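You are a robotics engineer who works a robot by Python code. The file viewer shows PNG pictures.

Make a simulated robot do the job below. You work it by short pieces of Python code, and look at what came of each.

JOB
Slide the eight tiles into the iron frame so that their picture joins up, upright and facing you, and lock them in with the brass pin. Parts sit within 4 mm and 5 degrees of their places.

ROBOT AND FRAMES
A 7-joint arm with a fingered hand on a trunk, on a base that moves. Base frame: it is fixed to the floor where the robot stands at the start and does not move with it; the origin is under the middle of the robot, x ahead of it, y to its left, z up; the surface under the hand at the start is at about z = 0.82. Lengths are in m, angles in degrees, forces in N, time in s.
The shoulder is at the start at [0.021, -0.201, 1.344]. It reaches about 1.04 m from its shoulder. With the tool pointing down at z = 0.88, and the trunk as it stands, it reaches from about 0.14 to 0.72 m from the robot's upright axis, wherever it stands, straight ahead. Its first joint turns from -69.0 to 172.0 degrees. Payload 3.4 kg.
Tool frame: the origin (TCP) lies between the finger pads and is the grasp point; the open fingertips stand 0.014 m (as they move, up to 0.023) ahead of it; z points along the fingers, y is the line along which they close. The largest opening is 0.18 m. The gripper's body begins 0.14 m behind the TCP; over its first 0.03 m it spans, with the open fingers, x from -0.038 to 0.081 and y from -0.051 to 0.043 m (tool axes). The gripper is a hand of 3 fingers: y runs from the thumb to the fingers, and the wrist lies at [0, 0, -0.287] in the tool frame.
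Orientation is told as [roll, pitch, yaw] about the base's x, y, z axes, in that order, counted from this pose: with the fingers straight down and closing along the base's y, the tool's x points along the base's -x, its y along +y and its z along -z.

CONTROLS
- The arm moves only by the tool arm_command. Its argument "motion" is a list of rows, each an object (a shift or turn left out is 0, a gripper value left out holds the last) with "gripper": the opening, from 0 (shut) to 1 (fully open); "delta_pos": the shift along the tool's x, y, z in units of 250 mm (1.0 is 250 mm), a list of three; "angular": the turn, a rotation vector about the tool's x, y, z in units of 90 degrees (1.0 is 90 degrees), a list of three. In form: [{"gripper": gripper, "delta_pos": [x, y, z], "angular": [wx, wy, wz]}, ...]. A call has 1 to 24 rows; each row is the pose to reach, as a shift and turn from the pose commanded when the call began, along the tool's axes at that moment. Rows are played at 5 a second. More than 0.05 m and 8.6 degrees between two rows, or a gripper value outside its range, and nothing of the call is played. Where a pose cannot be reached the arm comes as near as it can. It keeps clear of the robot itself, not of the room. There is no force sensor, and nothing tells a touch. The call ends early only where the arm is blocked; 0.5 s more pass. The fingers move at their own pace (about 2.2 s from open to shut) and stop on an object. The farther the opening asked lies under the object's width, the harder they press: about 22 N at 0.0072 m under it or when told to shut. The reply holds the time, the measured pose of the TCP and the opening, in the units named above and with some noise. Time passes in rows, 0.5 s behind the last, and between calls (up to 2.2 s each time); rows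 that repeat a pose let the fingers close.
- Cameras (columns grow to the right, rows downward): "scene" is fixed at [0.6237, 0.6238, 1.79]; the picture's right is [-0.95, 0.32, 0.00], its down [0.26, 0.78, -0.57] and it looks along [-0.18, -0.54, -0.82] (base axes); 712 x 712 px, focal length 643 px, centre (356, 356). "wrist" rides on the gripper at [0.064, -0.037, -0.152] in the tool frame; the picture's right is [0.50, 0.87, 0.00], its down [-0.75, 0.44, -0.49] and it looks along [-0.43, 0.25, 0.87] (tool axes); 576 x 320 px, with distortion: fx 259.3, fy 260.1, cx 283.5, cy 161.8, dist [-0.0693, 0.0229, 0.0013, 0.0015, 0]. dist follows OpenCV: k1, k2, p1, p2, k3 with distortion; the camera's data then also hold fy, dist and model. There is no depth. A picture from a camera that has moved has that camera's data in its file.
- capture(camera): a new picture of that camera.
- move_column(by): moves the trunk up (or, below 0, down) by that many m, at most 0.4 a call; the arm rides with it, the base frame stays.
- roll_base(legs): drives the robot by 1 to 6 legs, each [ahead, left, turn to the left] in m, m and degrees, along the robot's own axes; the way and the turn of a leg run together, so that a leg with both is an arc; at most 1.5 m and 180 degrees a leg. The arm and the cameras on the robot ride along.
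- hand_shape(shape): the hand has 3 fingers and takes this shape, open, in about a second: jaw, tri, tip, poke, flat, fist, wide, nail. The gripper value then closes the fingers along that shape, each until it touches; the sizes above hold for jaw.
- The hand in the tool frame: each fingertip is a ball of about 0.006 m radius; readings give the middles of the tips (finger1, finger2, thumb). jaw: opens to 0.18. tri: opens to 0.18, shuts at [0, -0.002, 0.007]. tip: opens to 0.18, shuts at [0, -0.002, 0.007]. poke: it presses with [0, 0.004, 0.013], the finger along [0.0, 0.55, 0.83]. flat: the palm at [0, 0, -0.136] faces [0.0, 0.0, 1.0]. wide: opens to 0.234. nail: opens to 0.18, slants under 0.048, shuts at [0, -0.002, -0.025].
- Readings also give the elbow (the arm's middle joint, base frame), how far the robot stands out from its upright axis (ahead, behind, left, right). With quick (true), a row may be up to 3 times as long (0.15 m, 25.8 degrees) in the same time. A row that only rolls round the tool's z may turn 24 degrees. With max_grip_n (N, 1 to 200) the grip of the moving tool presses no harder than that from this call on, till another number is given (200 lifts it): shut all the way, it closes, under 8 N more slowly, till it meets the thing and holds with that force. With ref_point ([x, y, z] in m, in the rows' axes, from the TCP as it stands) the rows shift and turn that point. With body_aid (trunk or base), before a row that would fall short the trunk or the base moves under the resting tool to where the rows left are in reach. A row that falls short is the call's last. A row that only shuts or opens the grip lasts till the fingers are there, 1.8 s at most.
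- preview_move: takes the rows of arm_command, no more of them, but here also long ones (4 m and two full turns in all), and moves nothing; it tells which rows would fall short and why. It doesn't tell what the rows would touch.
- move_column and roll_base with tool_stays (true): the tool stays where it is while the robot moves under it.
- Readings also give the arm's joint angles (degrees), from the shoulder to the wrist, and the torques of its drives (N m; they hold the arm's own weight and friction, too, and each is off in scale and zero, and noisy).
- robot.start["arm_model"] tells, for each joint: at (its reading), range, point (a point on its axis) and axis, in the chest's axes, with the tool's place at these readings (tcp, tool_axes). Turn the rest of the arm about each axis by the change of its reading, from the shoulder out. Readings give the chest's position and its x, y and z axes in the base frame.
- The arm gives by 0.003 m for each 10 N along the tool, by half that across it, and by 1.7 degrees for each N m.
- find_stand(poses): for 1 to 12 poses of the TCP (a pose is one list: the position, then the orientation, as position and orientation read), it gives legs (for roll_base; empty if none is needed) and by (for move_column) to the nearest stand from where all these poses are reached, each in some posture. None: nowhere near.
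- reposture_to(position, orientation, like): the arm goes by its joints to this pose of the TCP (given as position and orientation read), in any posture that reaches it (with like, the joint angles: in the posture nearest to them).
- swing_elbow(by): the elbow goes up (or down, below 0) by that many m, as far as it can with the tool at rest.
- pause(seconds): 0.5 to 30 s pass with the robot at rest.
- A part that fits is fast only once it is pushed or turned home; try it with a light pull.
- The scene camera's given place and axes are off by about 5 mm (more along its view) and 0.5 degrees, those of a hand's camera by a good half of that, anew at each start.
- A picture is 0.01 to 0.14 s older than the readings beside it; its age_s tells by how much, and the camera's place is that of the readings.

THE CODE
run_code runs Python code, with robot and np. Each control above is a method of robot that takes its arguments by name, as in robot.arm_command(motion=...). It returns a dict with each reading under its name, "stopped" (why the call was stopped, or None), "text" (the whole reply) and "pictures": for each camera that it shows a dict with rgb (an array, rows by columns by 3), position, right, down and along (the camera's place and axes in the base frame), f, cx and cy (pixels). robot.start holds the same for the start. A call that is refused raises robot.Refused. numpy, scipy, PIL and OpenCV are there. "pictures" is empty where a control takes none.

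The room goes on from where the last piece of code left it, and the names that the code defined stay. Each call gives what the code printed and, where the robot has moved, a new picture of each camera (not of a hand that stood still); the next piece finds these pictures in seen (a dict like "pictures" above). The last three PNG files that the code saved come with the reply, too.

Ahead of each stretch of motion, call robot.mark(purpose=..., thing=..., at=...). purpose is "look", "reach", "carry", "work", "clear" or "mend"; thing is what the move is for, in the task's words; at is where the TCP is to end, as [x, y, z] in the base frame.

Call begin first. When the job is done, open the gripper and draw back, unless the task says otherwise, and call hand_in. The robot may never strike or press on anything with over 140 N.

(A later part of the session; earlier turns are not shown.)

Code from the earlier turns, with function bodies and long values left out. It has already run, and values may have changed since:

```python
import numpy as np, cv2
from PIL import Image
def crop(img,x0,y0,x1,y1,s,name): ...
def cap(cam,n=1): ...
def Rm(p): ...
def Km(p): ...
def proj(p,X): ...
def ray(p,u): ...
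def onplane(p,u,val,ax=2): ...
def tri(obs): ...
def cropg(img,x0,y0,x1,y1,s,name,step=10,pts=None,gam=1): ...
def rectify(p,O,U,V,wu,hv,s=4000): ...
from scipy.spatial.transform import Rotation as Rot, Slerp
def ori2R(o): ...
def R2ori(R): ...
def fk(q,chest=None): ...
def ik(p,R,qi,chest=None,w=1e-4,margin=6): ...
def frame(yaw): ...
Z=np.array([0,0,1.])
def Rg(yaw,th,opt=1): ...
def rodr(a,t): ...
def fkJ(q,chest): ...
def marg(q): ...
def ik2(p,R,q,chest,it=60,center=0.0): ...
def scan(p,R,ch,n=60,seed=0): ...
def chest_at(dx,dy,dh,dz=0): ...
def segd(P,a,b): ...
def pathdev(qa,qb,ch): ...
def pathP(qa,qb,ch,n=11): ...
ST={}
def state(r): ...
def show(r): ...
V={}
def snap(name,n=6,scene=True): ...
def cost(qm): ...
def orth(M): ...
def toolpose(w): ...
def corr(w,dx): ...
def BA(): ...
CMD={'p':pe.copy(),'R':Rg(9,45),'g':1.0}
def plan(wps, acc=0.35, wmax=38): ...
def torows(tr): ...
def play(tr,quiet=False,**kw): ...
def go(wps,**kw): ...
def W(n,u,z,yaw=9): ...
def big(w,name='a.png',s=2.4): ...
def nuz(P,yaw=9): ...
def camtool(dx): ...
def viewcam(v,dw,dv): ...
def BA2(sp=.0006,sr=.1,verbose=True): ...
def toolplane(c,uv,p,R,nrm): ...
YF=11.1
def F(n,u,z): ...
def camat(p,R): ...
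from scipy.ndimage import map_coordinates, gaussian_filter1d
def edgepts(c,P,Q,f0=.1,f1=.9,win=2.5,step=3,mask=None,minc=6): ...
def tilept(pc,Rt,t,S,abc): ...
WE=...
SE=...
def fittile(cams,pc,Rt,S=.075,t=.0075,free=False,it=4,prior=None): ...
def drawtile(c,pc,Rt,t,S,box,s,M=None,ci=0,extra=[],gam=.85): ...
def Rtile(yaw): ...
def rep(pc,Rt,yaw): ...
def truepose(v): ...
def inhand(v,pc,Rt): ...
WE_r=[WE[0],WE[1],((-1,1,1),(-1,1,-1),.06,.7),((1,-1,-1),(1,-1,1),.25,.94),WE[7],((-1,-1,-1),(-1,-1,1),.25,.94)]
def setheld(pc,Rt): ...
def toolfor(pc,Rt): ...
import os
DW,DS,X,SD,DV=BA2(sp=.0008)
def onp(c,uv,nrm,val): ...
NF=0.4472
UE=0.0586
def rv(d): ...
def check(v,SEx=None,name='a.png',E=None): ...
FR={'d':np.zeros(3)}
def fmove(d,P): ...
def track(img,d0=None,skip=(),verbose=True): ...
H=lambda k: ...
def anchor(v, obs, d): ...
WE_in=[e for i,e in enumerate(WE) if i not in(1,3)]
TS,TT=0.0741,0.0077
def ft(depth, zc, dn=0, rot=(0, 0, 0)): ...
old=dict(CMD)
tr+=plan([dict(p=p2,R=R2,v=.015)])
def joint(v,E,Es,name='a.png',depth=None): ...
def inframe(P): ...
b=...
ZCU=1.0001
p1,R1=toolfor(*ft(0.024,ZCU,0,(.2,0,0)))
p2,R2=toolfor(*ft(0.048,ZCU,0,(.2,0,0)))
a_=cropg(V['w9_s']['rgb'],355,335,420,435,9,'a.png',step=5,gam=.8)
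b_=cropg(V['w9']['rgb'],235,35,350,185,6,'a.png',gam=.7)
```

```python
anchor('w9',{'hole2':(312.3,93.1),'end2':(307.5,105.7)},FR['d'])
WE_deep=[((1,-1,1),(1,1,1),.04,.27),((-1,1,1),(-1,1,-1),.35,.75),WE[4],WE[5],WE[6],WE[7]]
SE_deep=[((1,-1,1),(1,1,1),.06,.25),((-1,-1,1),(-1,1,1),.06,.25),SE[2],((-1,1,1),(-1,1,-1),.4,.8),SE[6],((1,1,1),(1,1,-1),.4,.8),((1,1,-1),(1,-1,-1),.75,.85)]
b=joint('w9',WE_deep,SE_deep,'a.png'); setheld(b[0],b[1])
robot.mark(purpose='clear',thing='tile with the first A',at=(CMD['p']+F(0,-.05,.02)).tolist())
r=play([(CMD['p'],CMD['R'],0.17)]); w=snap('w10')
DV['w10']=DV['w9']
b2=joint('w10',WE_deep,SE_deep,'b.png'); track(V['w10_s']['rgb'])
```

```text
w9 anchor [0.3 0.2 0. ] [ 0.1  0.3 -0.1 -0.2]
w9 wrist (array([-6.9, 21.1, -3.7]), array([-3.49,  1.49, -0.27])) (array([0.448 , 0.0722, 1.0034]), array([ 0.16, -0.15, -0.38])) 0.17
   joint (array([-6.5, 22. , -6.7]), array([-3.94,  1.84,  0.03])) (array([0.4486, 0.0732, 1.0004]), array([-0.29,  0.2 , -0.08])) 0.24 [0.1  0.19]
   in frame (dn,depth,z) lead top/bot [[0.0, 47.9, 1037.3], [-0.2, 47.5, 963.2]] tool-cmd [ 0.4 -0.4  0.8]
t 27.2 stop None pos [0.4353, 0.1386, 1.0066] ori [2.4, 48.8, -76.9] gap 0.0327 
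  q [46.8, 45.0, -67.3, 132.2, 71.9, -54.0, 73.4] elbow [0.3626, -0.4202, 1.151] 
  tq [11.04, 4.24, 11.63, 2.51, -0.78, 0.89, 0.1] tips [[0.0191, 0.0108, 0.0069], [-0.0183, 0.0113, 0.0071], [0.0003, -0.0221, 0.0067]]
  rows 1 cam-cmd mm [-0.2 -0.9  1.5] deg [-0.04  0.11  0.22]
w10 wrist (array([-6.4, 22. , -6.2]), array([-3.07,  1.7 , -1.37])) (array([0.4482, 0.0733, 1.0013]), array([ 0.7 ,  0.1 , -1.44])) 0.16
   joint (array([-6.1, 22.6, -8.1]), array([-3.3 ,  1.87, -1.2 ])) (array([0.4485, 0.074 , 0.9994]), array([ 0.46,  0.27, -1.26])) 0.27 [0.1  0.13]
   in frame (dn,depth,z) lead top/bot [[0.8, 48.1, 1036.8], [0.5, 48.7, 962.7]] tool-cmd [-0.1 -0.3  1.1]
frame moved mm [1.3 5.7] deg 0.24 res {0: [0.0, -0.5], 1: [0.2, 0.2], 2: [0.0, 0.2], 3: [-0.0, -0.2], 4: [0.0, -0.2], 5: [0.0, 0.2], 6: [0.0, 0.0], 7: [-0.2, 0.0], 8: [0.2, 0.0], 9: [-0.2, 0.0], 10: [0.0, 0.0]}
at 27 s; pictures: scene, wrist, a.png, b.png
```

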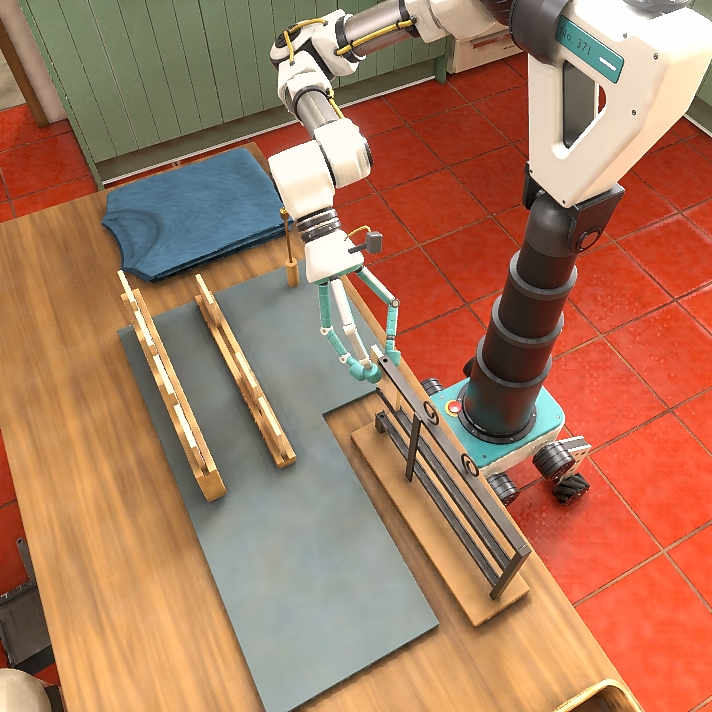

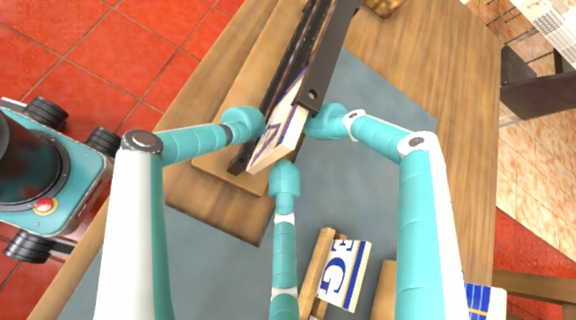

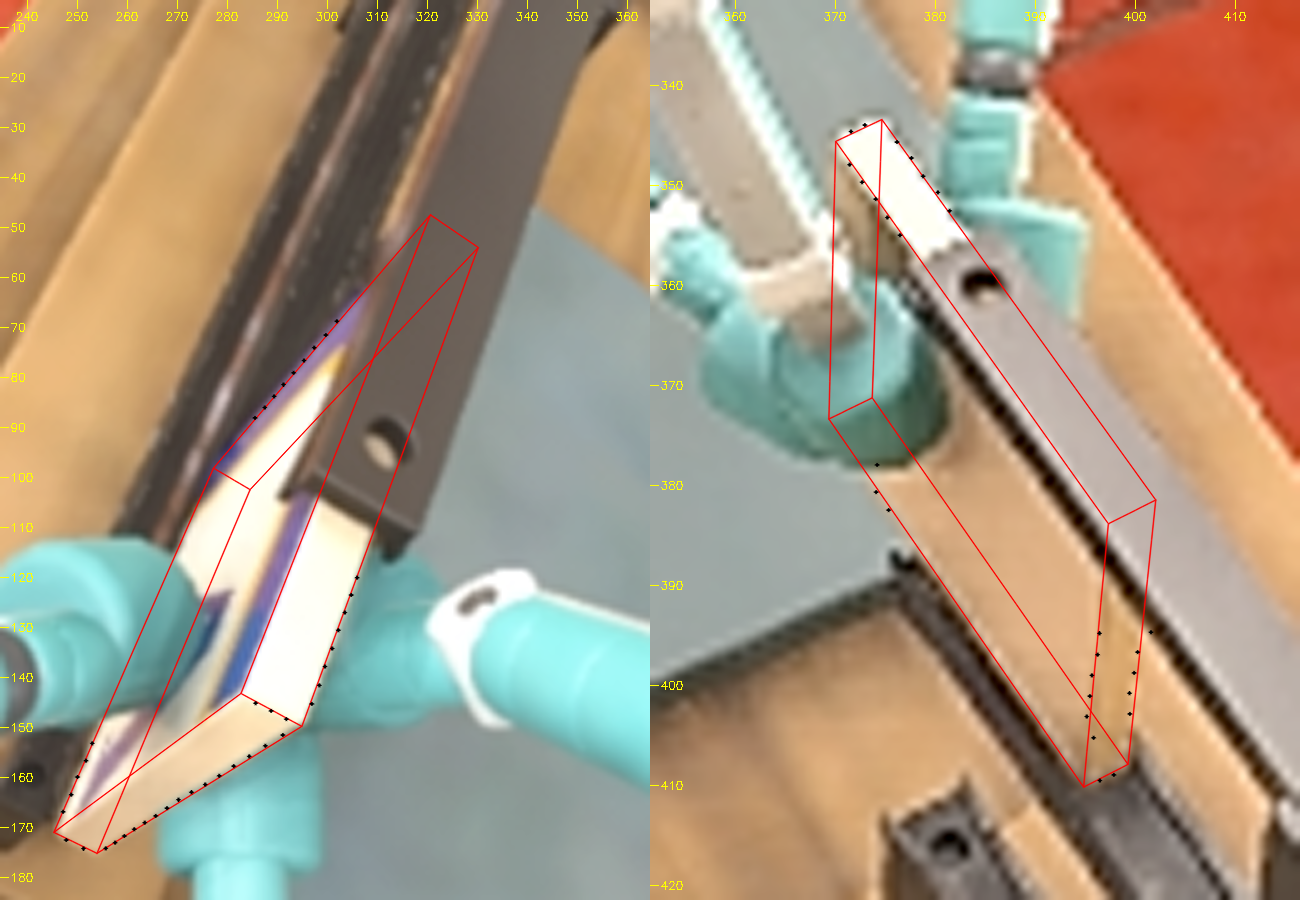

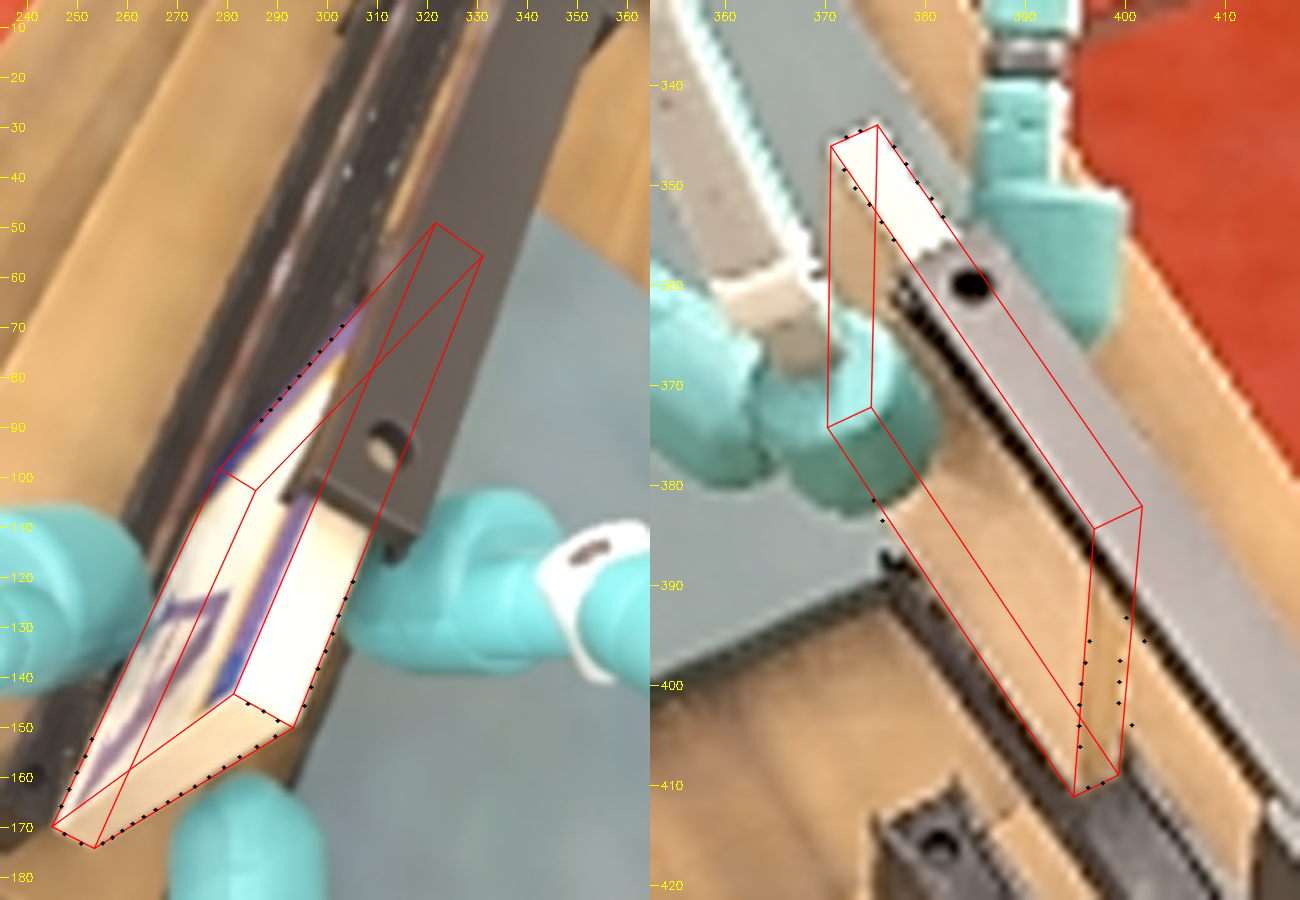

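```python
p,R=truepose('w9'); cw=viewcam('w9',DW,DV['w9']); cs=corr(V['w9_s'],DS)
def fingerpts(az,r,zt=0.004):
    # ball centre T, joint J, knuckle K in the tool frame from a two-link model
    B=np.array([0.0306,-0.1383]); Tt=np.array([r,zt]); l1=np.hypot(.0641-.0306,.1383-.0719); l2=np.hypot(.0641-.0252,.0719+.0067)
    d=Tt-B; D=np.linalg.norm(d); a=(l1*l1-l2*l2+D*D)/(2*D); h=np.sqrt(max(l1*l1-a*a,0)); e=d/D; K=B+e*a+np.array([e[1],-e[0]])*h
    J=Tt+(K-Tt)*0.0365/l2; rd=np.array([np.cos(np.radians(az)),np.sin(np.radians(az)),0])
    return np.array([rd*q[0]+Z*q[1] for q in (Tt,J,K,B)])
FP=[fingerpts(30,.005),fingerpts(150,.005),fingerpts(270,.0128)]
pts=np.concatenate(FP)@R.T+p
cropg(cw['rgb'],130,80,450,300,4,'a.png',pts=proj(cw,pts)); cropg(cs['rgb'],310,250,420,400,7,'b.png',pts=proj(cs,pts))
for f in FP: print(inframe(f@R.T+p).tolist())
print(inframe(p))
```

```text
[[8.6, -5.9, 1006.6], [18.0, -16.5, 1040.2], [31.2, -31.5, 1087.4], [18.0, -98.1, 1117.6]]
[[8.8, -11.6, 1000.1], [18.9, -46.1, 1006.7], [33.1, -94.4, 1015.9], [19.0, -133.1, 1077.8]]
[[-6.6, -8.7, 1002.9], [-26.8, -31.8, 1022.7], [-55.3, -64.1, 1050.4], [-27.4, -115.5, 1096.4]]
[[   6.1  -11.8 1005.9]]
at 27 s; pictures: a.png, b.png
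```

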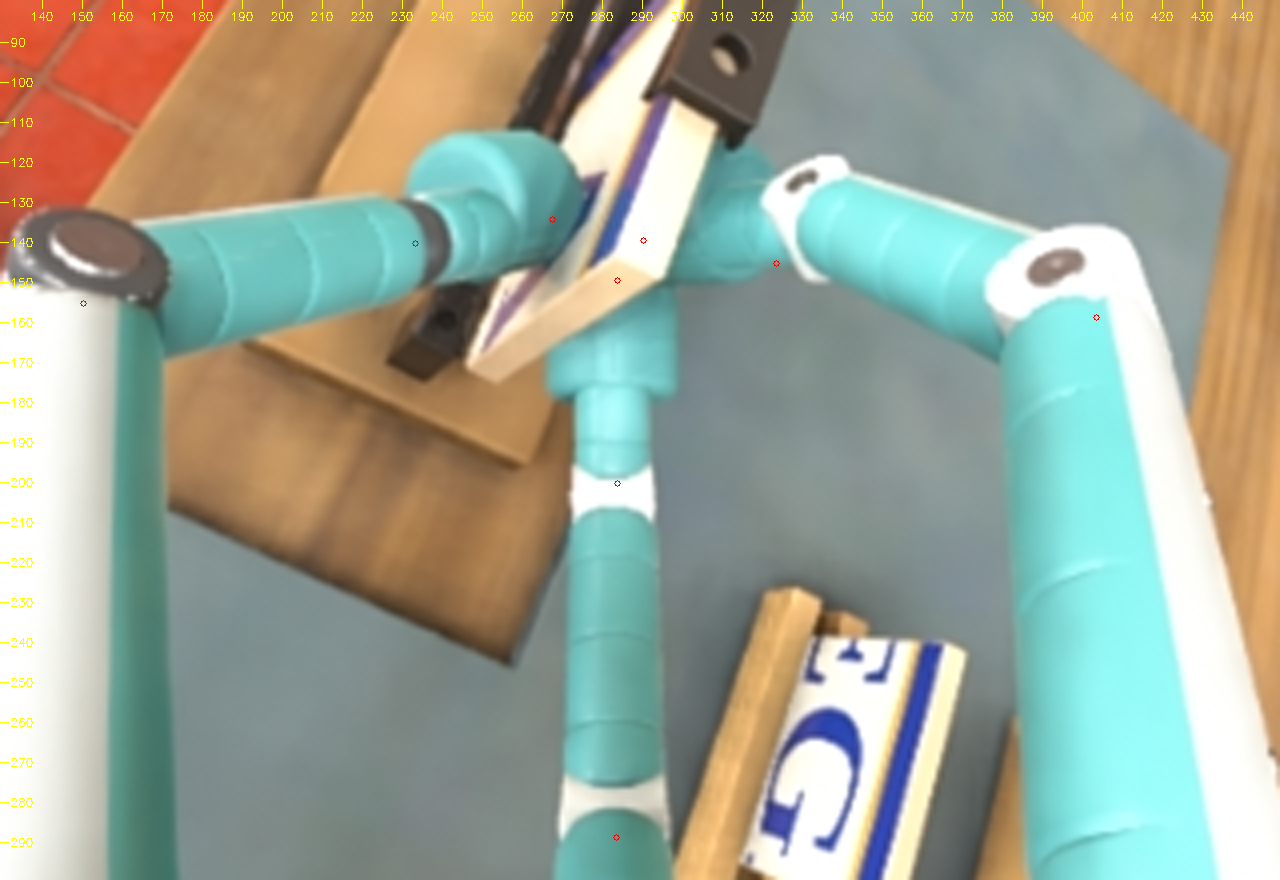

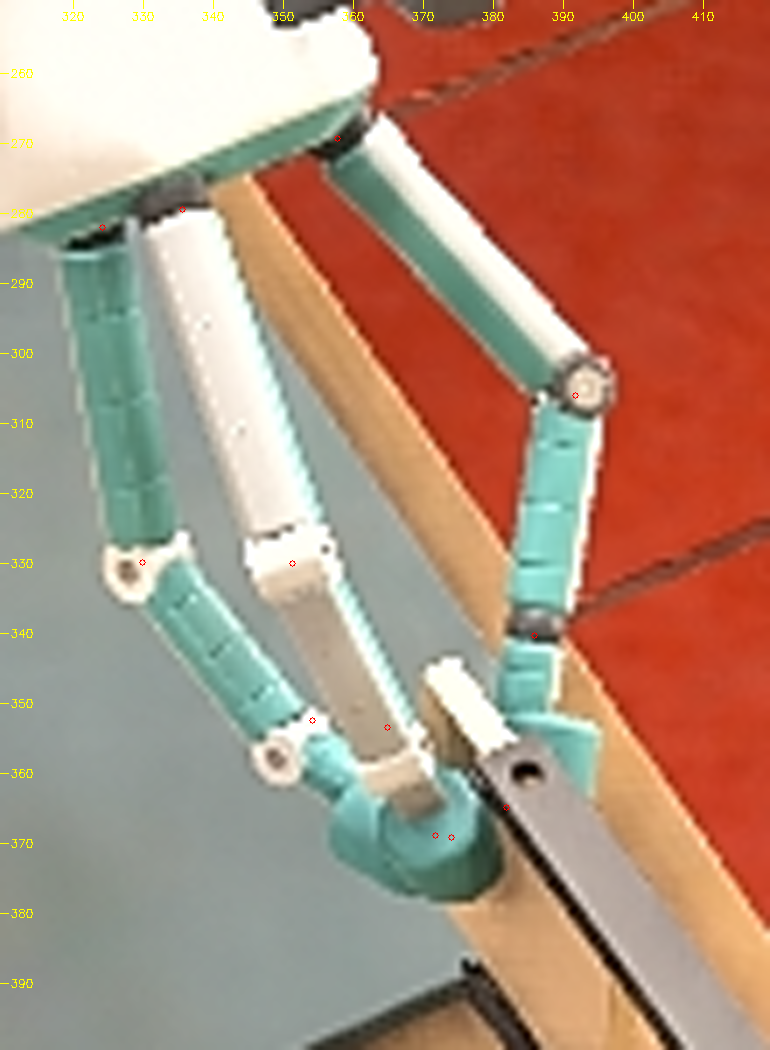

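```python
FR['d']=track(V['w10_s']['rgb'],verbose=False)
Xj,e=tri([(cw,(330.5,136)),(cs,(365.5,359.5))]); print('finger1 joint',inframe(Xj),e)
TILE={}
for k in ('F1','F2','F3','F4','B1','B2','B3','B4'):
    a_,b_=nuz(X[k+'a'])[0],nuz(X[k+'b'])[0]; m=(a_+b_)/2; TILE[k]=np.array([m[0]-0.0041,m[1],m[2]-0.0003-TS/2]); print(k,TILE[k].round(4))
def grasp_pose(k,th=45,du=-0.012,dz=0.003):
    t=TILE[k]; return W(t[0]+0.0042,t[1]+du,t[2]+dz-0.001),Rg(9,th)
GO=0.17
def closing(p,R): return [(p,R,g) for g in (0.12,0.0,0.0)]
pg,Rp=grasp_pose('B1')
robot.mark(purpose='clear',thing='tile with the first A',at=(CMD['p']+F(0,-.05,.02)).tolist())
wps=[dict(p=CMD['p']+F(0,-0.06,0.02),v=.12,r=.02),dict(p=pg+W(0,-0.05,0.10),R=Rp,g=0.19,v=.22,r=.045),dict(p=pg+W(0,-0.008,0.016),v=.12),dict(p=pg,g=GO,v=.06)]
tr=plan(wps); print(len(tr),robot.preview_move(motion=torows(tr))['text'])
def simulate(tr,q=None):
    q=ST['q'].copy() if q is None else q; out=[]
    for p,R,g in tr:
        q,e,pts=ik2(p,R,q,ST['ch'],it=15); out.append((q,e,pts))
    return out
for (p,R,g),(q,e,pts) in zip(tr,simulate(tr)): print(nuz(p)[0],round(g,2),q.round().astype(int),round(e,4),pts[3].round(2))
```

```text
finger1 joint [[  21.5   -8.  1038.4]] [array([0.3, 0.5]), array([0.3, 0. ])]
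F1 [ 0.6101 -0.2652  0.8803]
F2 [ 0.6098 -0.1686  0.8816]
F3 [ 0.6096 -0.0715  0.8819]
F4 [0.6097 0.0258 0.882 ]
B1 [ 0.7304 -0.2654  0.953 ]
B2 [ 0.7298 -0.1681  0.9544]
B3 [ 0.7297 -0.0709  0.9546]
B4 [0.7294 0.026  0.9548]
20 every row is in reach
fingertips at the last pose, as now bent (base frame): [[0.777, -0.139, 0.964], [0.781, -0.165, 0.937], [0.747, -0.158, 0.95]]
[0.4522 0.0635 1.0072] 0.17 [ 47  47 -67 132  74 -54  72] 0.0 [ 0.36 -0.43  1.16]
[0.4529 0.0452 1.0133] 0.17 [ 47  49 -65 133  77 -53  70] 0.0 [ 0.35 -0.44  1.17]
[0.4539 0.0233 1.0205] 0.17 [ 47  53 -64 134  81 -53  67] 0.0 [ 0.35 -0.46  1.18]
[0.462  0.0011 1.0257] 0.17 [ 48  56 -62 133  86 -53  63] 0.0 [ 0.34 -0.47  1.19]
[ 0.4841 -0.0262  1.0283] 0.17 [ 50  57 -61 129  92 -54  58] 0.0 [ 0.34 -0.48  1.21]
[ 0.5111 -0.0588  1.0312] 0.17 [ 51  59 -59 124  99 -57  51] 0.0 [ 0.34 -0.49  1.22]
[ 0.5382 -0.0913  1.0341] 0.18 [ 52  59 -57 118 104 -60  45] 0.0 [ 0.34 -0.49  1.22]
[ 0.5653 -0.1239  1.037 ] 0.18 [ 54  59 -56 112 108 -64  39] 0.0 [ 0.34 -0.49  1.23]
[ 0.5924 -0.1565  1.0399] 0.18 [ 55  59 -55 105 111 -69  34] 0.0 [ 0.35 -0.49  1.23]
[ 0.6195 -0.189   1.0427] 0.18 [ 57  57 -54  97 113 -73  30] 0.0 [ 0.36 -0.48  1.23]
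[ 0.6466 -0.2216  1.0456] 0.18 [ 60  55 -54  88 114 -78  25] 0.0 [ 0.37 -0.47  1.24]
[ 0.6737 -0.2542  1.0485] 0.19 [ 63  52 -53  78 113 -83  20] 0.0 [ 0.38 -0.45  1.24]
[ 0.7006 -0.2865  1.0514] 0.19 [ 66  48 -53  66 112 -89  15] 0.0 [ 0.4  -0.43  1.25]
[ 0.7228 -0.3107  1.0486] 0.19 [ 70  43 -54  53 110 -93   9] 0.0 [ 0.43 -0.4   1.26]
[ 0.7335 -0.3132  1.0292] 0.19 [ 71  39 -54  45 108 -94   4] 0.0 [ 0.44 -0.38  1.26]
[ 0.7347 -0.304   1.0081] 0.19 [ 70  38 -54  44 108 -92   3] 0.0 [ 0.44 -0.37  1.25]
[ 0.7346 -0.2936  0.9873] 0.19 [ 68  37 -54  44 108 -90   2] 0.0 [ 0.44 -0.37  1.24]
[ 0.7346 -0.2855  0.9711] 0.19 [ 67  37 -55  44 107 -89   2] 0.0 [ 0.44 -0.36  1.23]
[ 0.7346 -0.2803  0.9608] 0.18 [ 66  36 -55  43 107 -88   1] 0.0 [ 0.44 -0.36  1.23]
[ 0.7347 -0.2774  0.955 ] 0.17 [ 66  36 -55  43 107 -87   1] 0.0 [ 0.44 -0.36  1.23]
at 27 s; pictures: scene, wrist
```

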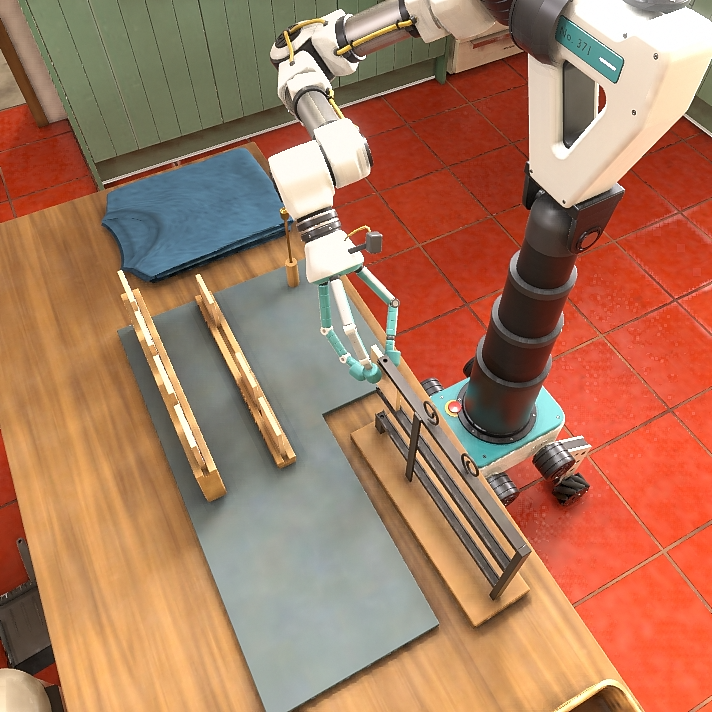

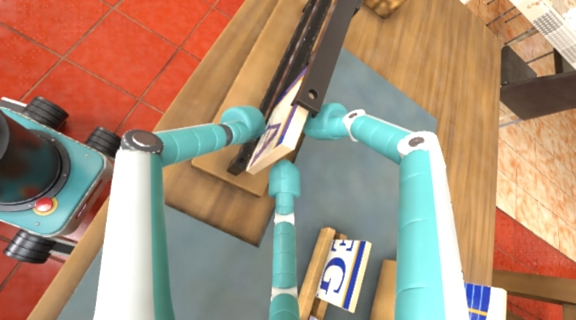

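```python
for k in TILE: TILE[k][2]=0.5*TILE[k][2]+0.5*(0.8816 if k[0]=='F' else 0.9543)
def reach(k,thing,via=[],th=45,**kw):
    pg,Rp=grasp_pose(k,th,**kw); s=np.sign(th)
    robot.mark(purpose='reach',thing=thing,at=pg.tolist())
    tr=plan(via+[dict(p=pg+W(0,-0.045*s,0.10),R=Rp,g=0.19,v=.22,r=.035),dict(p=pg+W(0,-0.007*s,0.016),v=.11),dict(p=pg,g=GO,v=.05)])
    tr+=[(pg,Rp,GO)]+closing(pg,Rp)
    t=robot.preview_move(motion=torows(tr[:24]))['text']
    if not t.startswith('every row is in reach'): print(t); raise RuntimeError('preview')
    return play(tr)
pc_=CMD['p']+F(0,-0.05,0.018)
robot.mark(purpose='clear',thing='tile with the first A',at=pc_.tolist())
go([dict(p=pc_,v=.12)],quiet=True)
w=snap('w11')
r=reach('B1','tile with DE'); w=snap('w12')
a_=cropg(V['w11']['rgb'],235,15,365,185,5,'a.png',gam=.7); b_=cropg(V['w12']['rgb'],225,25,365,195,5,'a.png',gam=.9); Image.fromarray(np.hstack([a_,b_])).save('a.png')
```

```text
rows 4 cam-cmd mm [ 1.9  2.1 -0.1] deg [0.09 0.01 0.17]
t 34.6 stop None pos [0.7686, -0.1576, 0.9556] ori [-0.2, 45.2, -81.0] gap 0.0171 
  q [65.1, 36.9, -54.5, 47.0, 107.2, -86.6, 3.2] elbow [0.4351, -0.3675, 1.2232] 
  tq [18.76, 6.1, 9.13, 2.88, 0.13, 0.38, 0.1] tips [[0.0039, 0.0045, 0.0037], [-0.0035, 0.0027, 0.0039], [0.001, -0.0101, 0.0051]]
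  rows 22 cam-cmd mm [-0.4  1.5 -0.1] deg [0.18 0.17 0.14]
at 35 s; pictures: scene, wrist, a.png
```

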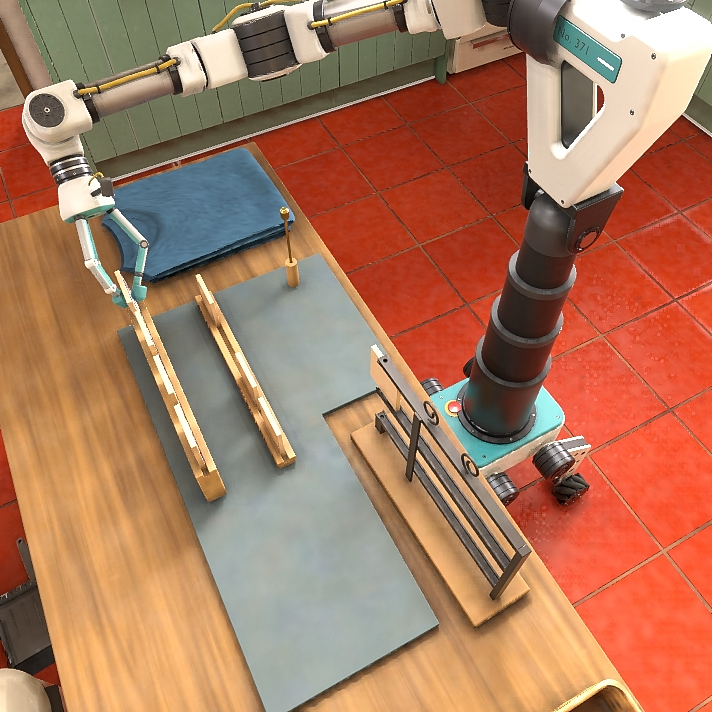

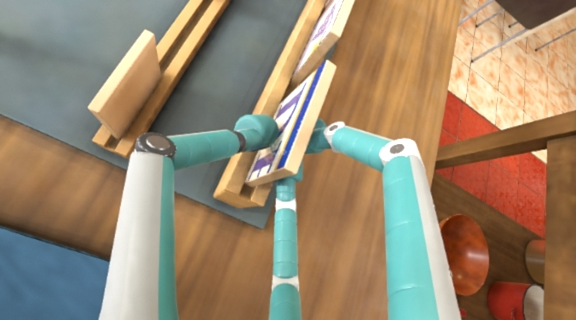

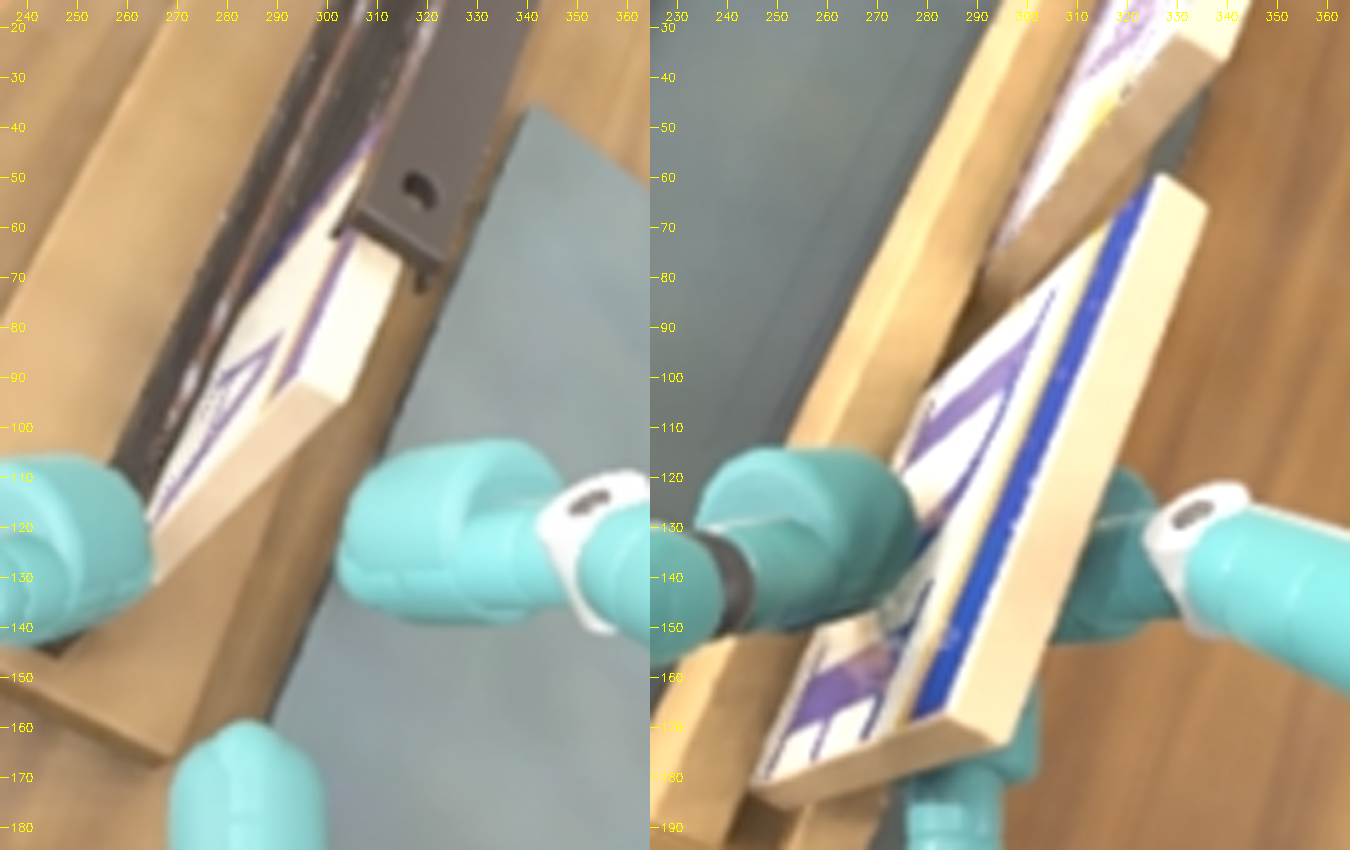

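```python
def fitheld(v,off,E=WE_r,rot=(0,0,0)):
    p,R=truepose(v); cw=viewcam(v,DW,DV.get(v,np.zeros(6))); Rn=R@Rg(0,45).T
    a=fittile([(cw,E)],p+Rn@off,Rn@rv(rot),S=TS,t=TT); print(v,inhand(v,a[0],a[1]),rep(a[0],a[1],9),a[4]['rms']); return a
a=fitheld('w12',[-0.003,0.012,-0.003],rot=(0,2,0))
def prior_held(th,du=-0.012,dz=0.003,rot=(-1,2,0),dn=-0.005):
    Rr=Rg(0,th); ST['hp']=Rr.T@np.array([dn,-du,-dz+0.001]); ST['hR']=Rr.T@rv(rot)
ZF={'U':0.9994-TS/2,'L':0.9994-TS/2-0.0817}
def corner(row,db,h,phi,dn=0):
    # tile pose from its bottom leading corner: depth db inside the mouth, h over the floor (at the mouth once inside), nose up by phi
    d=FR['d']; Rt=Rtile(YF+d[2])@rv([phi,0,0]); c=fmove(d,F(NF+dn,UE+db,ZF[row]+h+max(db,0)*np.tan(np.radians(phi))))[0]
    return c-Rt@np.array([0,TS/2,-TS/2]),Rt
prior_held(45,rot=(-1,2.5,0))
pA,RA=toolfor(*corner('U',-0.033,0.002,5)); pg=CMD['p']
robot.mark(purpose='carry',thing='tile with DE',at=toolfor(*corner('U',0.084,0,0))[0].tolist())
r=go([dict(p=pg+Z*0.012,v=.05),dict(p=pg+Z*0.065,v=.15,r=.03),dict(p=pA+F(0,-0.035,0.012),R=RA,v=.22,r=.03),dict(p=pA,v=.08)])
w=snap('w13'); track(V['w13_s']['rgb'])
a_=cropg(V['w13_s']['rgb'],335,300,410,410,8,'a.png',step=5,gam=.8); b_=cropg(V['w13']['rgb'],235,10,375,186,5,'a.png',gam=.7); Image.fromarray(np.hstack([b_,a_])).save('a.png')
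```

```text
w12 (array([-2. , 12.7, -2.7]), array([0.4 , 2.17, 0.51])) (array([ 0.7335, -0.2649,  0.9537]), array([0.72, 2.24, 0.49])) 0.18
t 38.3 stop None pos [0.4486, 0.0654, 1.0006] ori [3.4, 51.1, -76.3] gap 0.0161 
  q [43.2, 56.8, -62.5, 133.3, 84.3, -49.1, 59.6] elbow [0.3213, -0.4808, 1.1811] 
  tq [9.74, 7.87, 11.99, 3.25, -0.64, 1.26, 0.08] tips [[0.0041, 0.0029, 0.004], [-0.0046, 0.0021, 0.004], [0.0005, -0.0117, 0.0051]]
  rows 16 cam-cmd mm [-0.7 -1.4  1.6] deg [ 0.07  0.38 -0.04]
frame moved mm [1.3 5.8] deg 0.24 res {0: [-0.0, -0.5], 1: [-0.0, 0.2], 2: [0.2, 0.2], 3: [-0.0, -0.2], 4: [-0.0, -0.2], 5: [-0.0, 0.2], 6: [-0.0, 0.0], 7: [-0.0, 0.0], 8: [0.2, 0.0], 9: [-0.2, 0.0], 10: [-0.0, 0.0]}
at 38 s; pictures: scene, wrist, a.png
```

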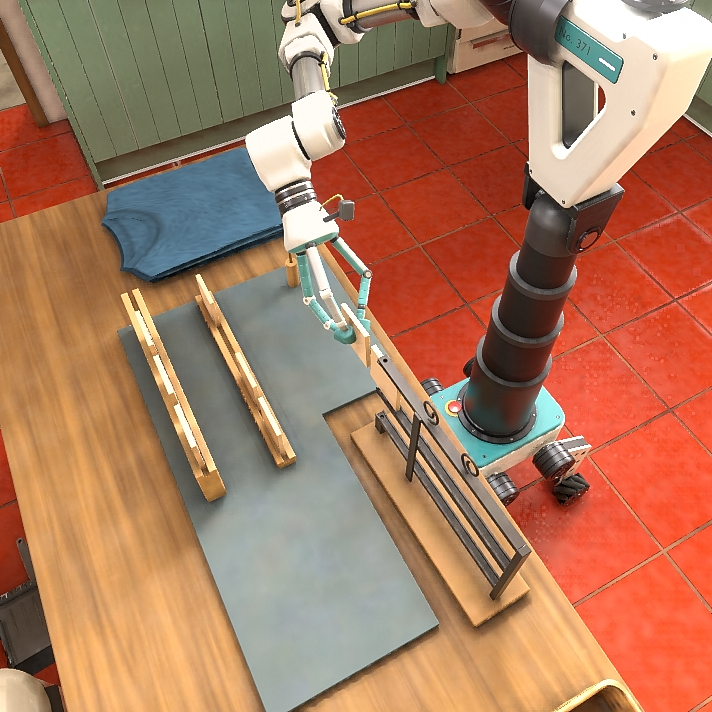

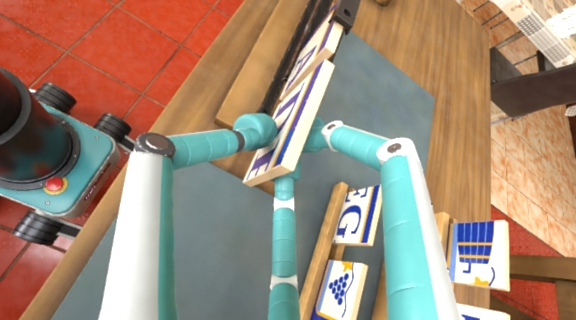

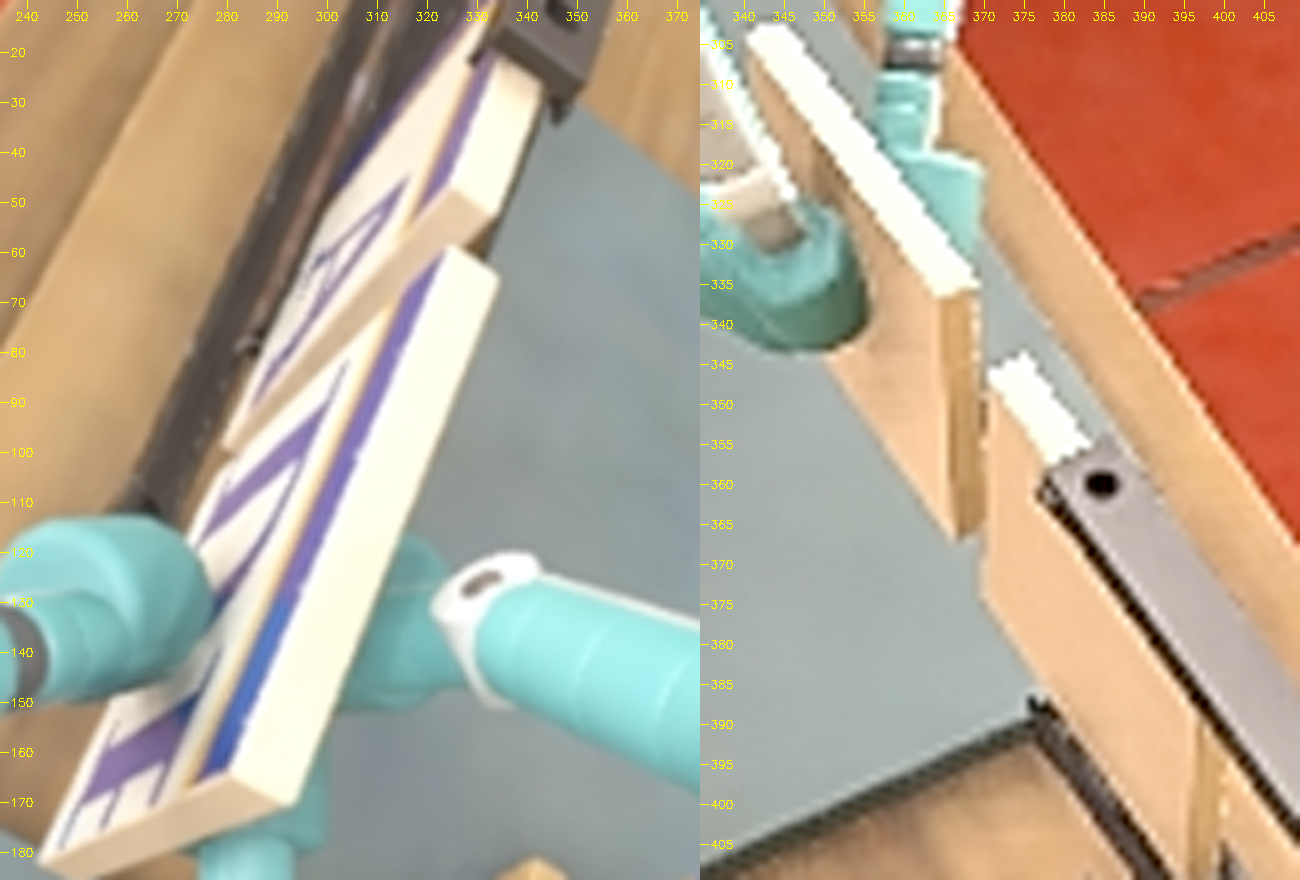

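```python
def findhole(c,P,rad=0.003):
    u0=proj(c,P)[0]; sh=np.zeros(2); img=c['rgb'].astype(float); an=np.linspace(0,2*np.pi,28,endpoint=False)
    ring=lambda r:proj(c,P+r*np.c_[np.cos(an),np.sin(an),0*an])
    def sc(sh,k=1):
        a=ring(rad*k*1.25)+sh; b=ring(rad*k*.72)+sh
        f=lambda q:np.stack([map_coordinates(img[...,i],[q[:,1],q[:,0]],order=1,mode='nearest') for i in range(3)],1)
        A=f(a); m=np.median(A,0); return np.sqrt(np.linalg.norm(f(b)-m,axis=1)+2).mean()-np.sqrt(np.linalg.norm(A-m,axis=1)+2).mean()
    g=np.arange(-3,3.01,.25); S_=np.array([[sc(np.array([x,y])) for x in g] for y in g]); j=np.unravel_index(S_.argmax(),S_.shape); sh=np.array([g[j[1]],g[j[0]]])
    return u0+sh,S_.max()
for v in ('w6','w7','w8','w9','w11','w13'):
    d=np.zeros(3) if v=='w6' else FR['d']; c=corr(V[v],DW); P=fmove(d,X['hole2'])[0]; print(v,proj(c,P).round(1),findhole(c,P))
def auto_anchor(v,k='hole2'):
    u,s=findhole(corr(V[v],DW),H(k)); print('hole',u.round(1),round(s,2)); anchor(v,{k:tuple(u)},FR['d']); return u
auto_anchor('w13')
WEa=[WE[0],WE[1],WE[2],WE[3],((-1,1,-1),(-1,-1,-1),.65,.95),WE[5],WE[6],WE[7]]
SEa=[SE[0],SE[1],SE[2],SE[3],((1,1,-1),(1,-1,-1),.08,.45),SE[5],SE[6],SE[7]]
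b=joint('w13',WEa,SEa)
```

```text
w6 [[340.5  29.4]] (array([339.46553126,  28.87110879]), np.float64(5.564827741058162))
w7 [[331.3  43.6]] (array([331.55221641,  43.8750228 ]), np.float64(5.290651457489492))
w8 [[328.6  49.8]] (array([328.14561152,  50.77294796]), np.float64(5.1176164986426205))
w9 [[313.   93.5]] (array([311.77230861,  92.97667824]), np.float64(6.180919632080071))
w11 [[318.3  53.8]] (array([318.09879254,  52.55380398]), np.float64(4.668826018961356))
w13 [[348.7  13.3]] (array([346.71388438,  12.59229207]), np.float64(5.269535945596617))
hole [346.7  12.6] 5.27
w13 anchor [1.2 0.2 0.4] [0.1 0. ]
w13 wrist (array([-4.6, 10.8, -0.8]), array([-1.72,  2.84, -1.21])) (array([ 0.448 , -0.012 ,  1.0014]), array([ 4.51,  0.8 , -1.23])) 0.14
   joint (array([-4.7, 10.4, -0.3]), array([-1.8 ,  2.93, -1.31])) (array([ 0.4479, -0.0124,  1.0018]), array([ 4.43,  0.89, -1.32])) 0.21 [0.01 0.11]
   in frame (dn,depth,z) lead top/bot [[0.5, -40.8, 1041.6], [-0.6, -35.0, 967.8]] tool-cmd [-1.1  0.   2.2]
at 38 s; pictures: a.png
```

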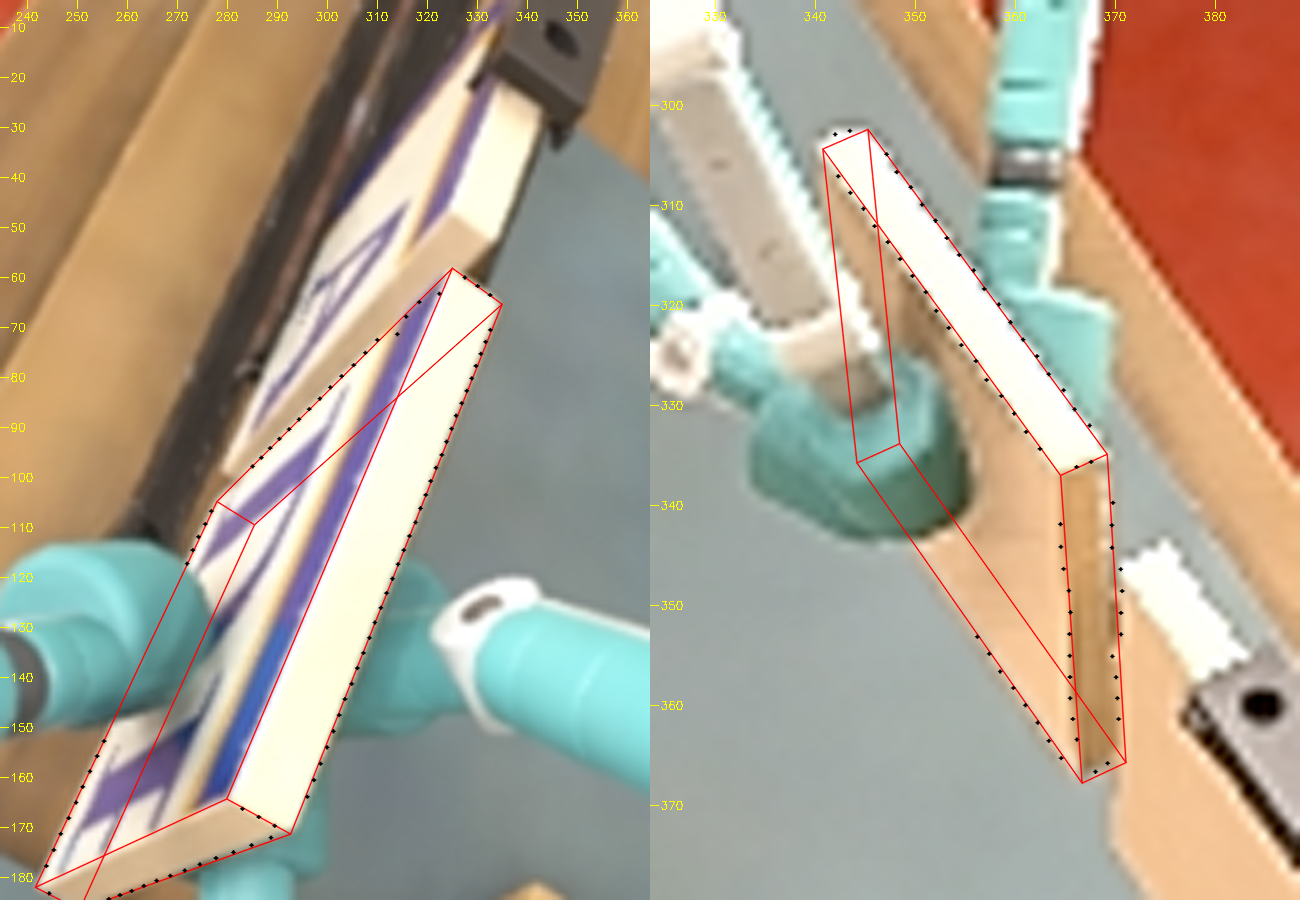

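```python
def offs(v):
    p,R=truepose(v); return ((nuz(p,YF)-nuz(CMD['p'],YF))[0]*1e3).round(1),np.degrees(Rtile(YF).T@Rot.from_matrix(R@CMD['R'].T).as_rotvec()).round(2)
print(offs('w13'))
OFF=np.array([0.0004,-0.0002,0.0008])
def setheld2(v,pc,Rt,k=0.7):
    p,R=truepose(v); o=k*F(*OFF)+(1-k)*(p-CMD['p']); ST['hp']=CMD['R'].T@(pc-p+o); ST['hR']=CMD['R'].T@Rt
setheld2('w13',b[0],b[1])
p1,R1=toolfor(*corner('U',-0.027,0.002,5.3)); p2,R2=toolfor(*corner('U',-0.003,0.002,5.6))
print(nuz([CMD['p'],p1,p2],YF))
robot.mark(purpose='work',thing='tile with DE',at=toolfor(*corner('U',0.084,0,0))[0].tolist())
r=go([dict(p=p1,R=R1,v=.03),dict(p=p2,R=R2,v=.035)])
w=snap('w14'); track(V['w14_s']['rgb']); auto_anchor('w14'); print(offs('w14'))
b=joint('w14',[WE[0],WE[4],WE[5],WE[6],WE[7],WE[2]],[SE[0],SE[1],SE[2],SE[3],((1,1,-1),(1,-1,-1),.15,.45)])
```

```text
(array([-1.1,  0. ,  2.2]), array([ 0.2 ,  0.39, -0.  ]))
[[ 0.4538 -0.0209  0.999 ]
 [ 0.4539 -0.0131  0.9958]
 [ 0.4538  0.0107  0.9956]]
t 40.7 stop None pos [0.442, 0.0986, 0.9949] ori [5.7, 52.3, -73.3] gap 0.0167 
  q [43.3, 52.4, -65.0, 132.1, 79.7, -47.9, 61.0] elbow [0.3327, -0.4611, 1.1647] 
  tq [9.72, 5.36, 11.46, 3.33, -0.73, 1.29, 0.05] tips [[0.0032, 0.0015, 0.0036], [-0.004, 0.0011, 0.0031], [0.0002, -0.0128, 0.0052]]
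  rows 6 cam-cmd mm [-1.2  0.7 -0.7] deg [ 0.27  0.03 -0.11]
frame moved mm [1.3 5.8] deg 0.23 res {0: [-0.0, -0.5], 1: [-0.0, 0.2], 2: [-0.0, 0.2], 3: [-0.0, -0.2], 4: [-0.0, -0.2], 5: [-0.0, 0.2], 6: [-0.0, 0.0], 7: [-0.0, 0.0], 8: [0.2, 0.0], 9: [-0.0, 0.0], 10: [-0.0, 0.0]}
hole [341.7  39.2] 5.72
w14 anchor [-0.6  0.4  0.5] [-0.  -0.1]
(array([0.2, 1.1, 0.7]), array([0.22, 0.02, 0.06]))
w14 wrist (array([-5.5, 11. , -1.1]), array([-2.14,  2.37, -0.54])) (array([0.4483, 0.0209, 0.9962]), array([ 5.26, -0.99,  0.79])) 0.19
   joint (array([-5.9, 10.5,  0.3]), array([-2.12,  2.36, -0.51])) (array([0.4479, 0.0202, 0.9976]), array([ 5.28, -1.  ,  0.82])) 0.18 [0.09 0.16]
   in frame (dn,depth,z) lead top/bot [[-2.0, -8.8, 1037.9], [-0.8, -2.0, 964.1]] tool-cmd [0.2 1.1 0.7]
at 41 s; pictures: scene, wrist, a.png
```

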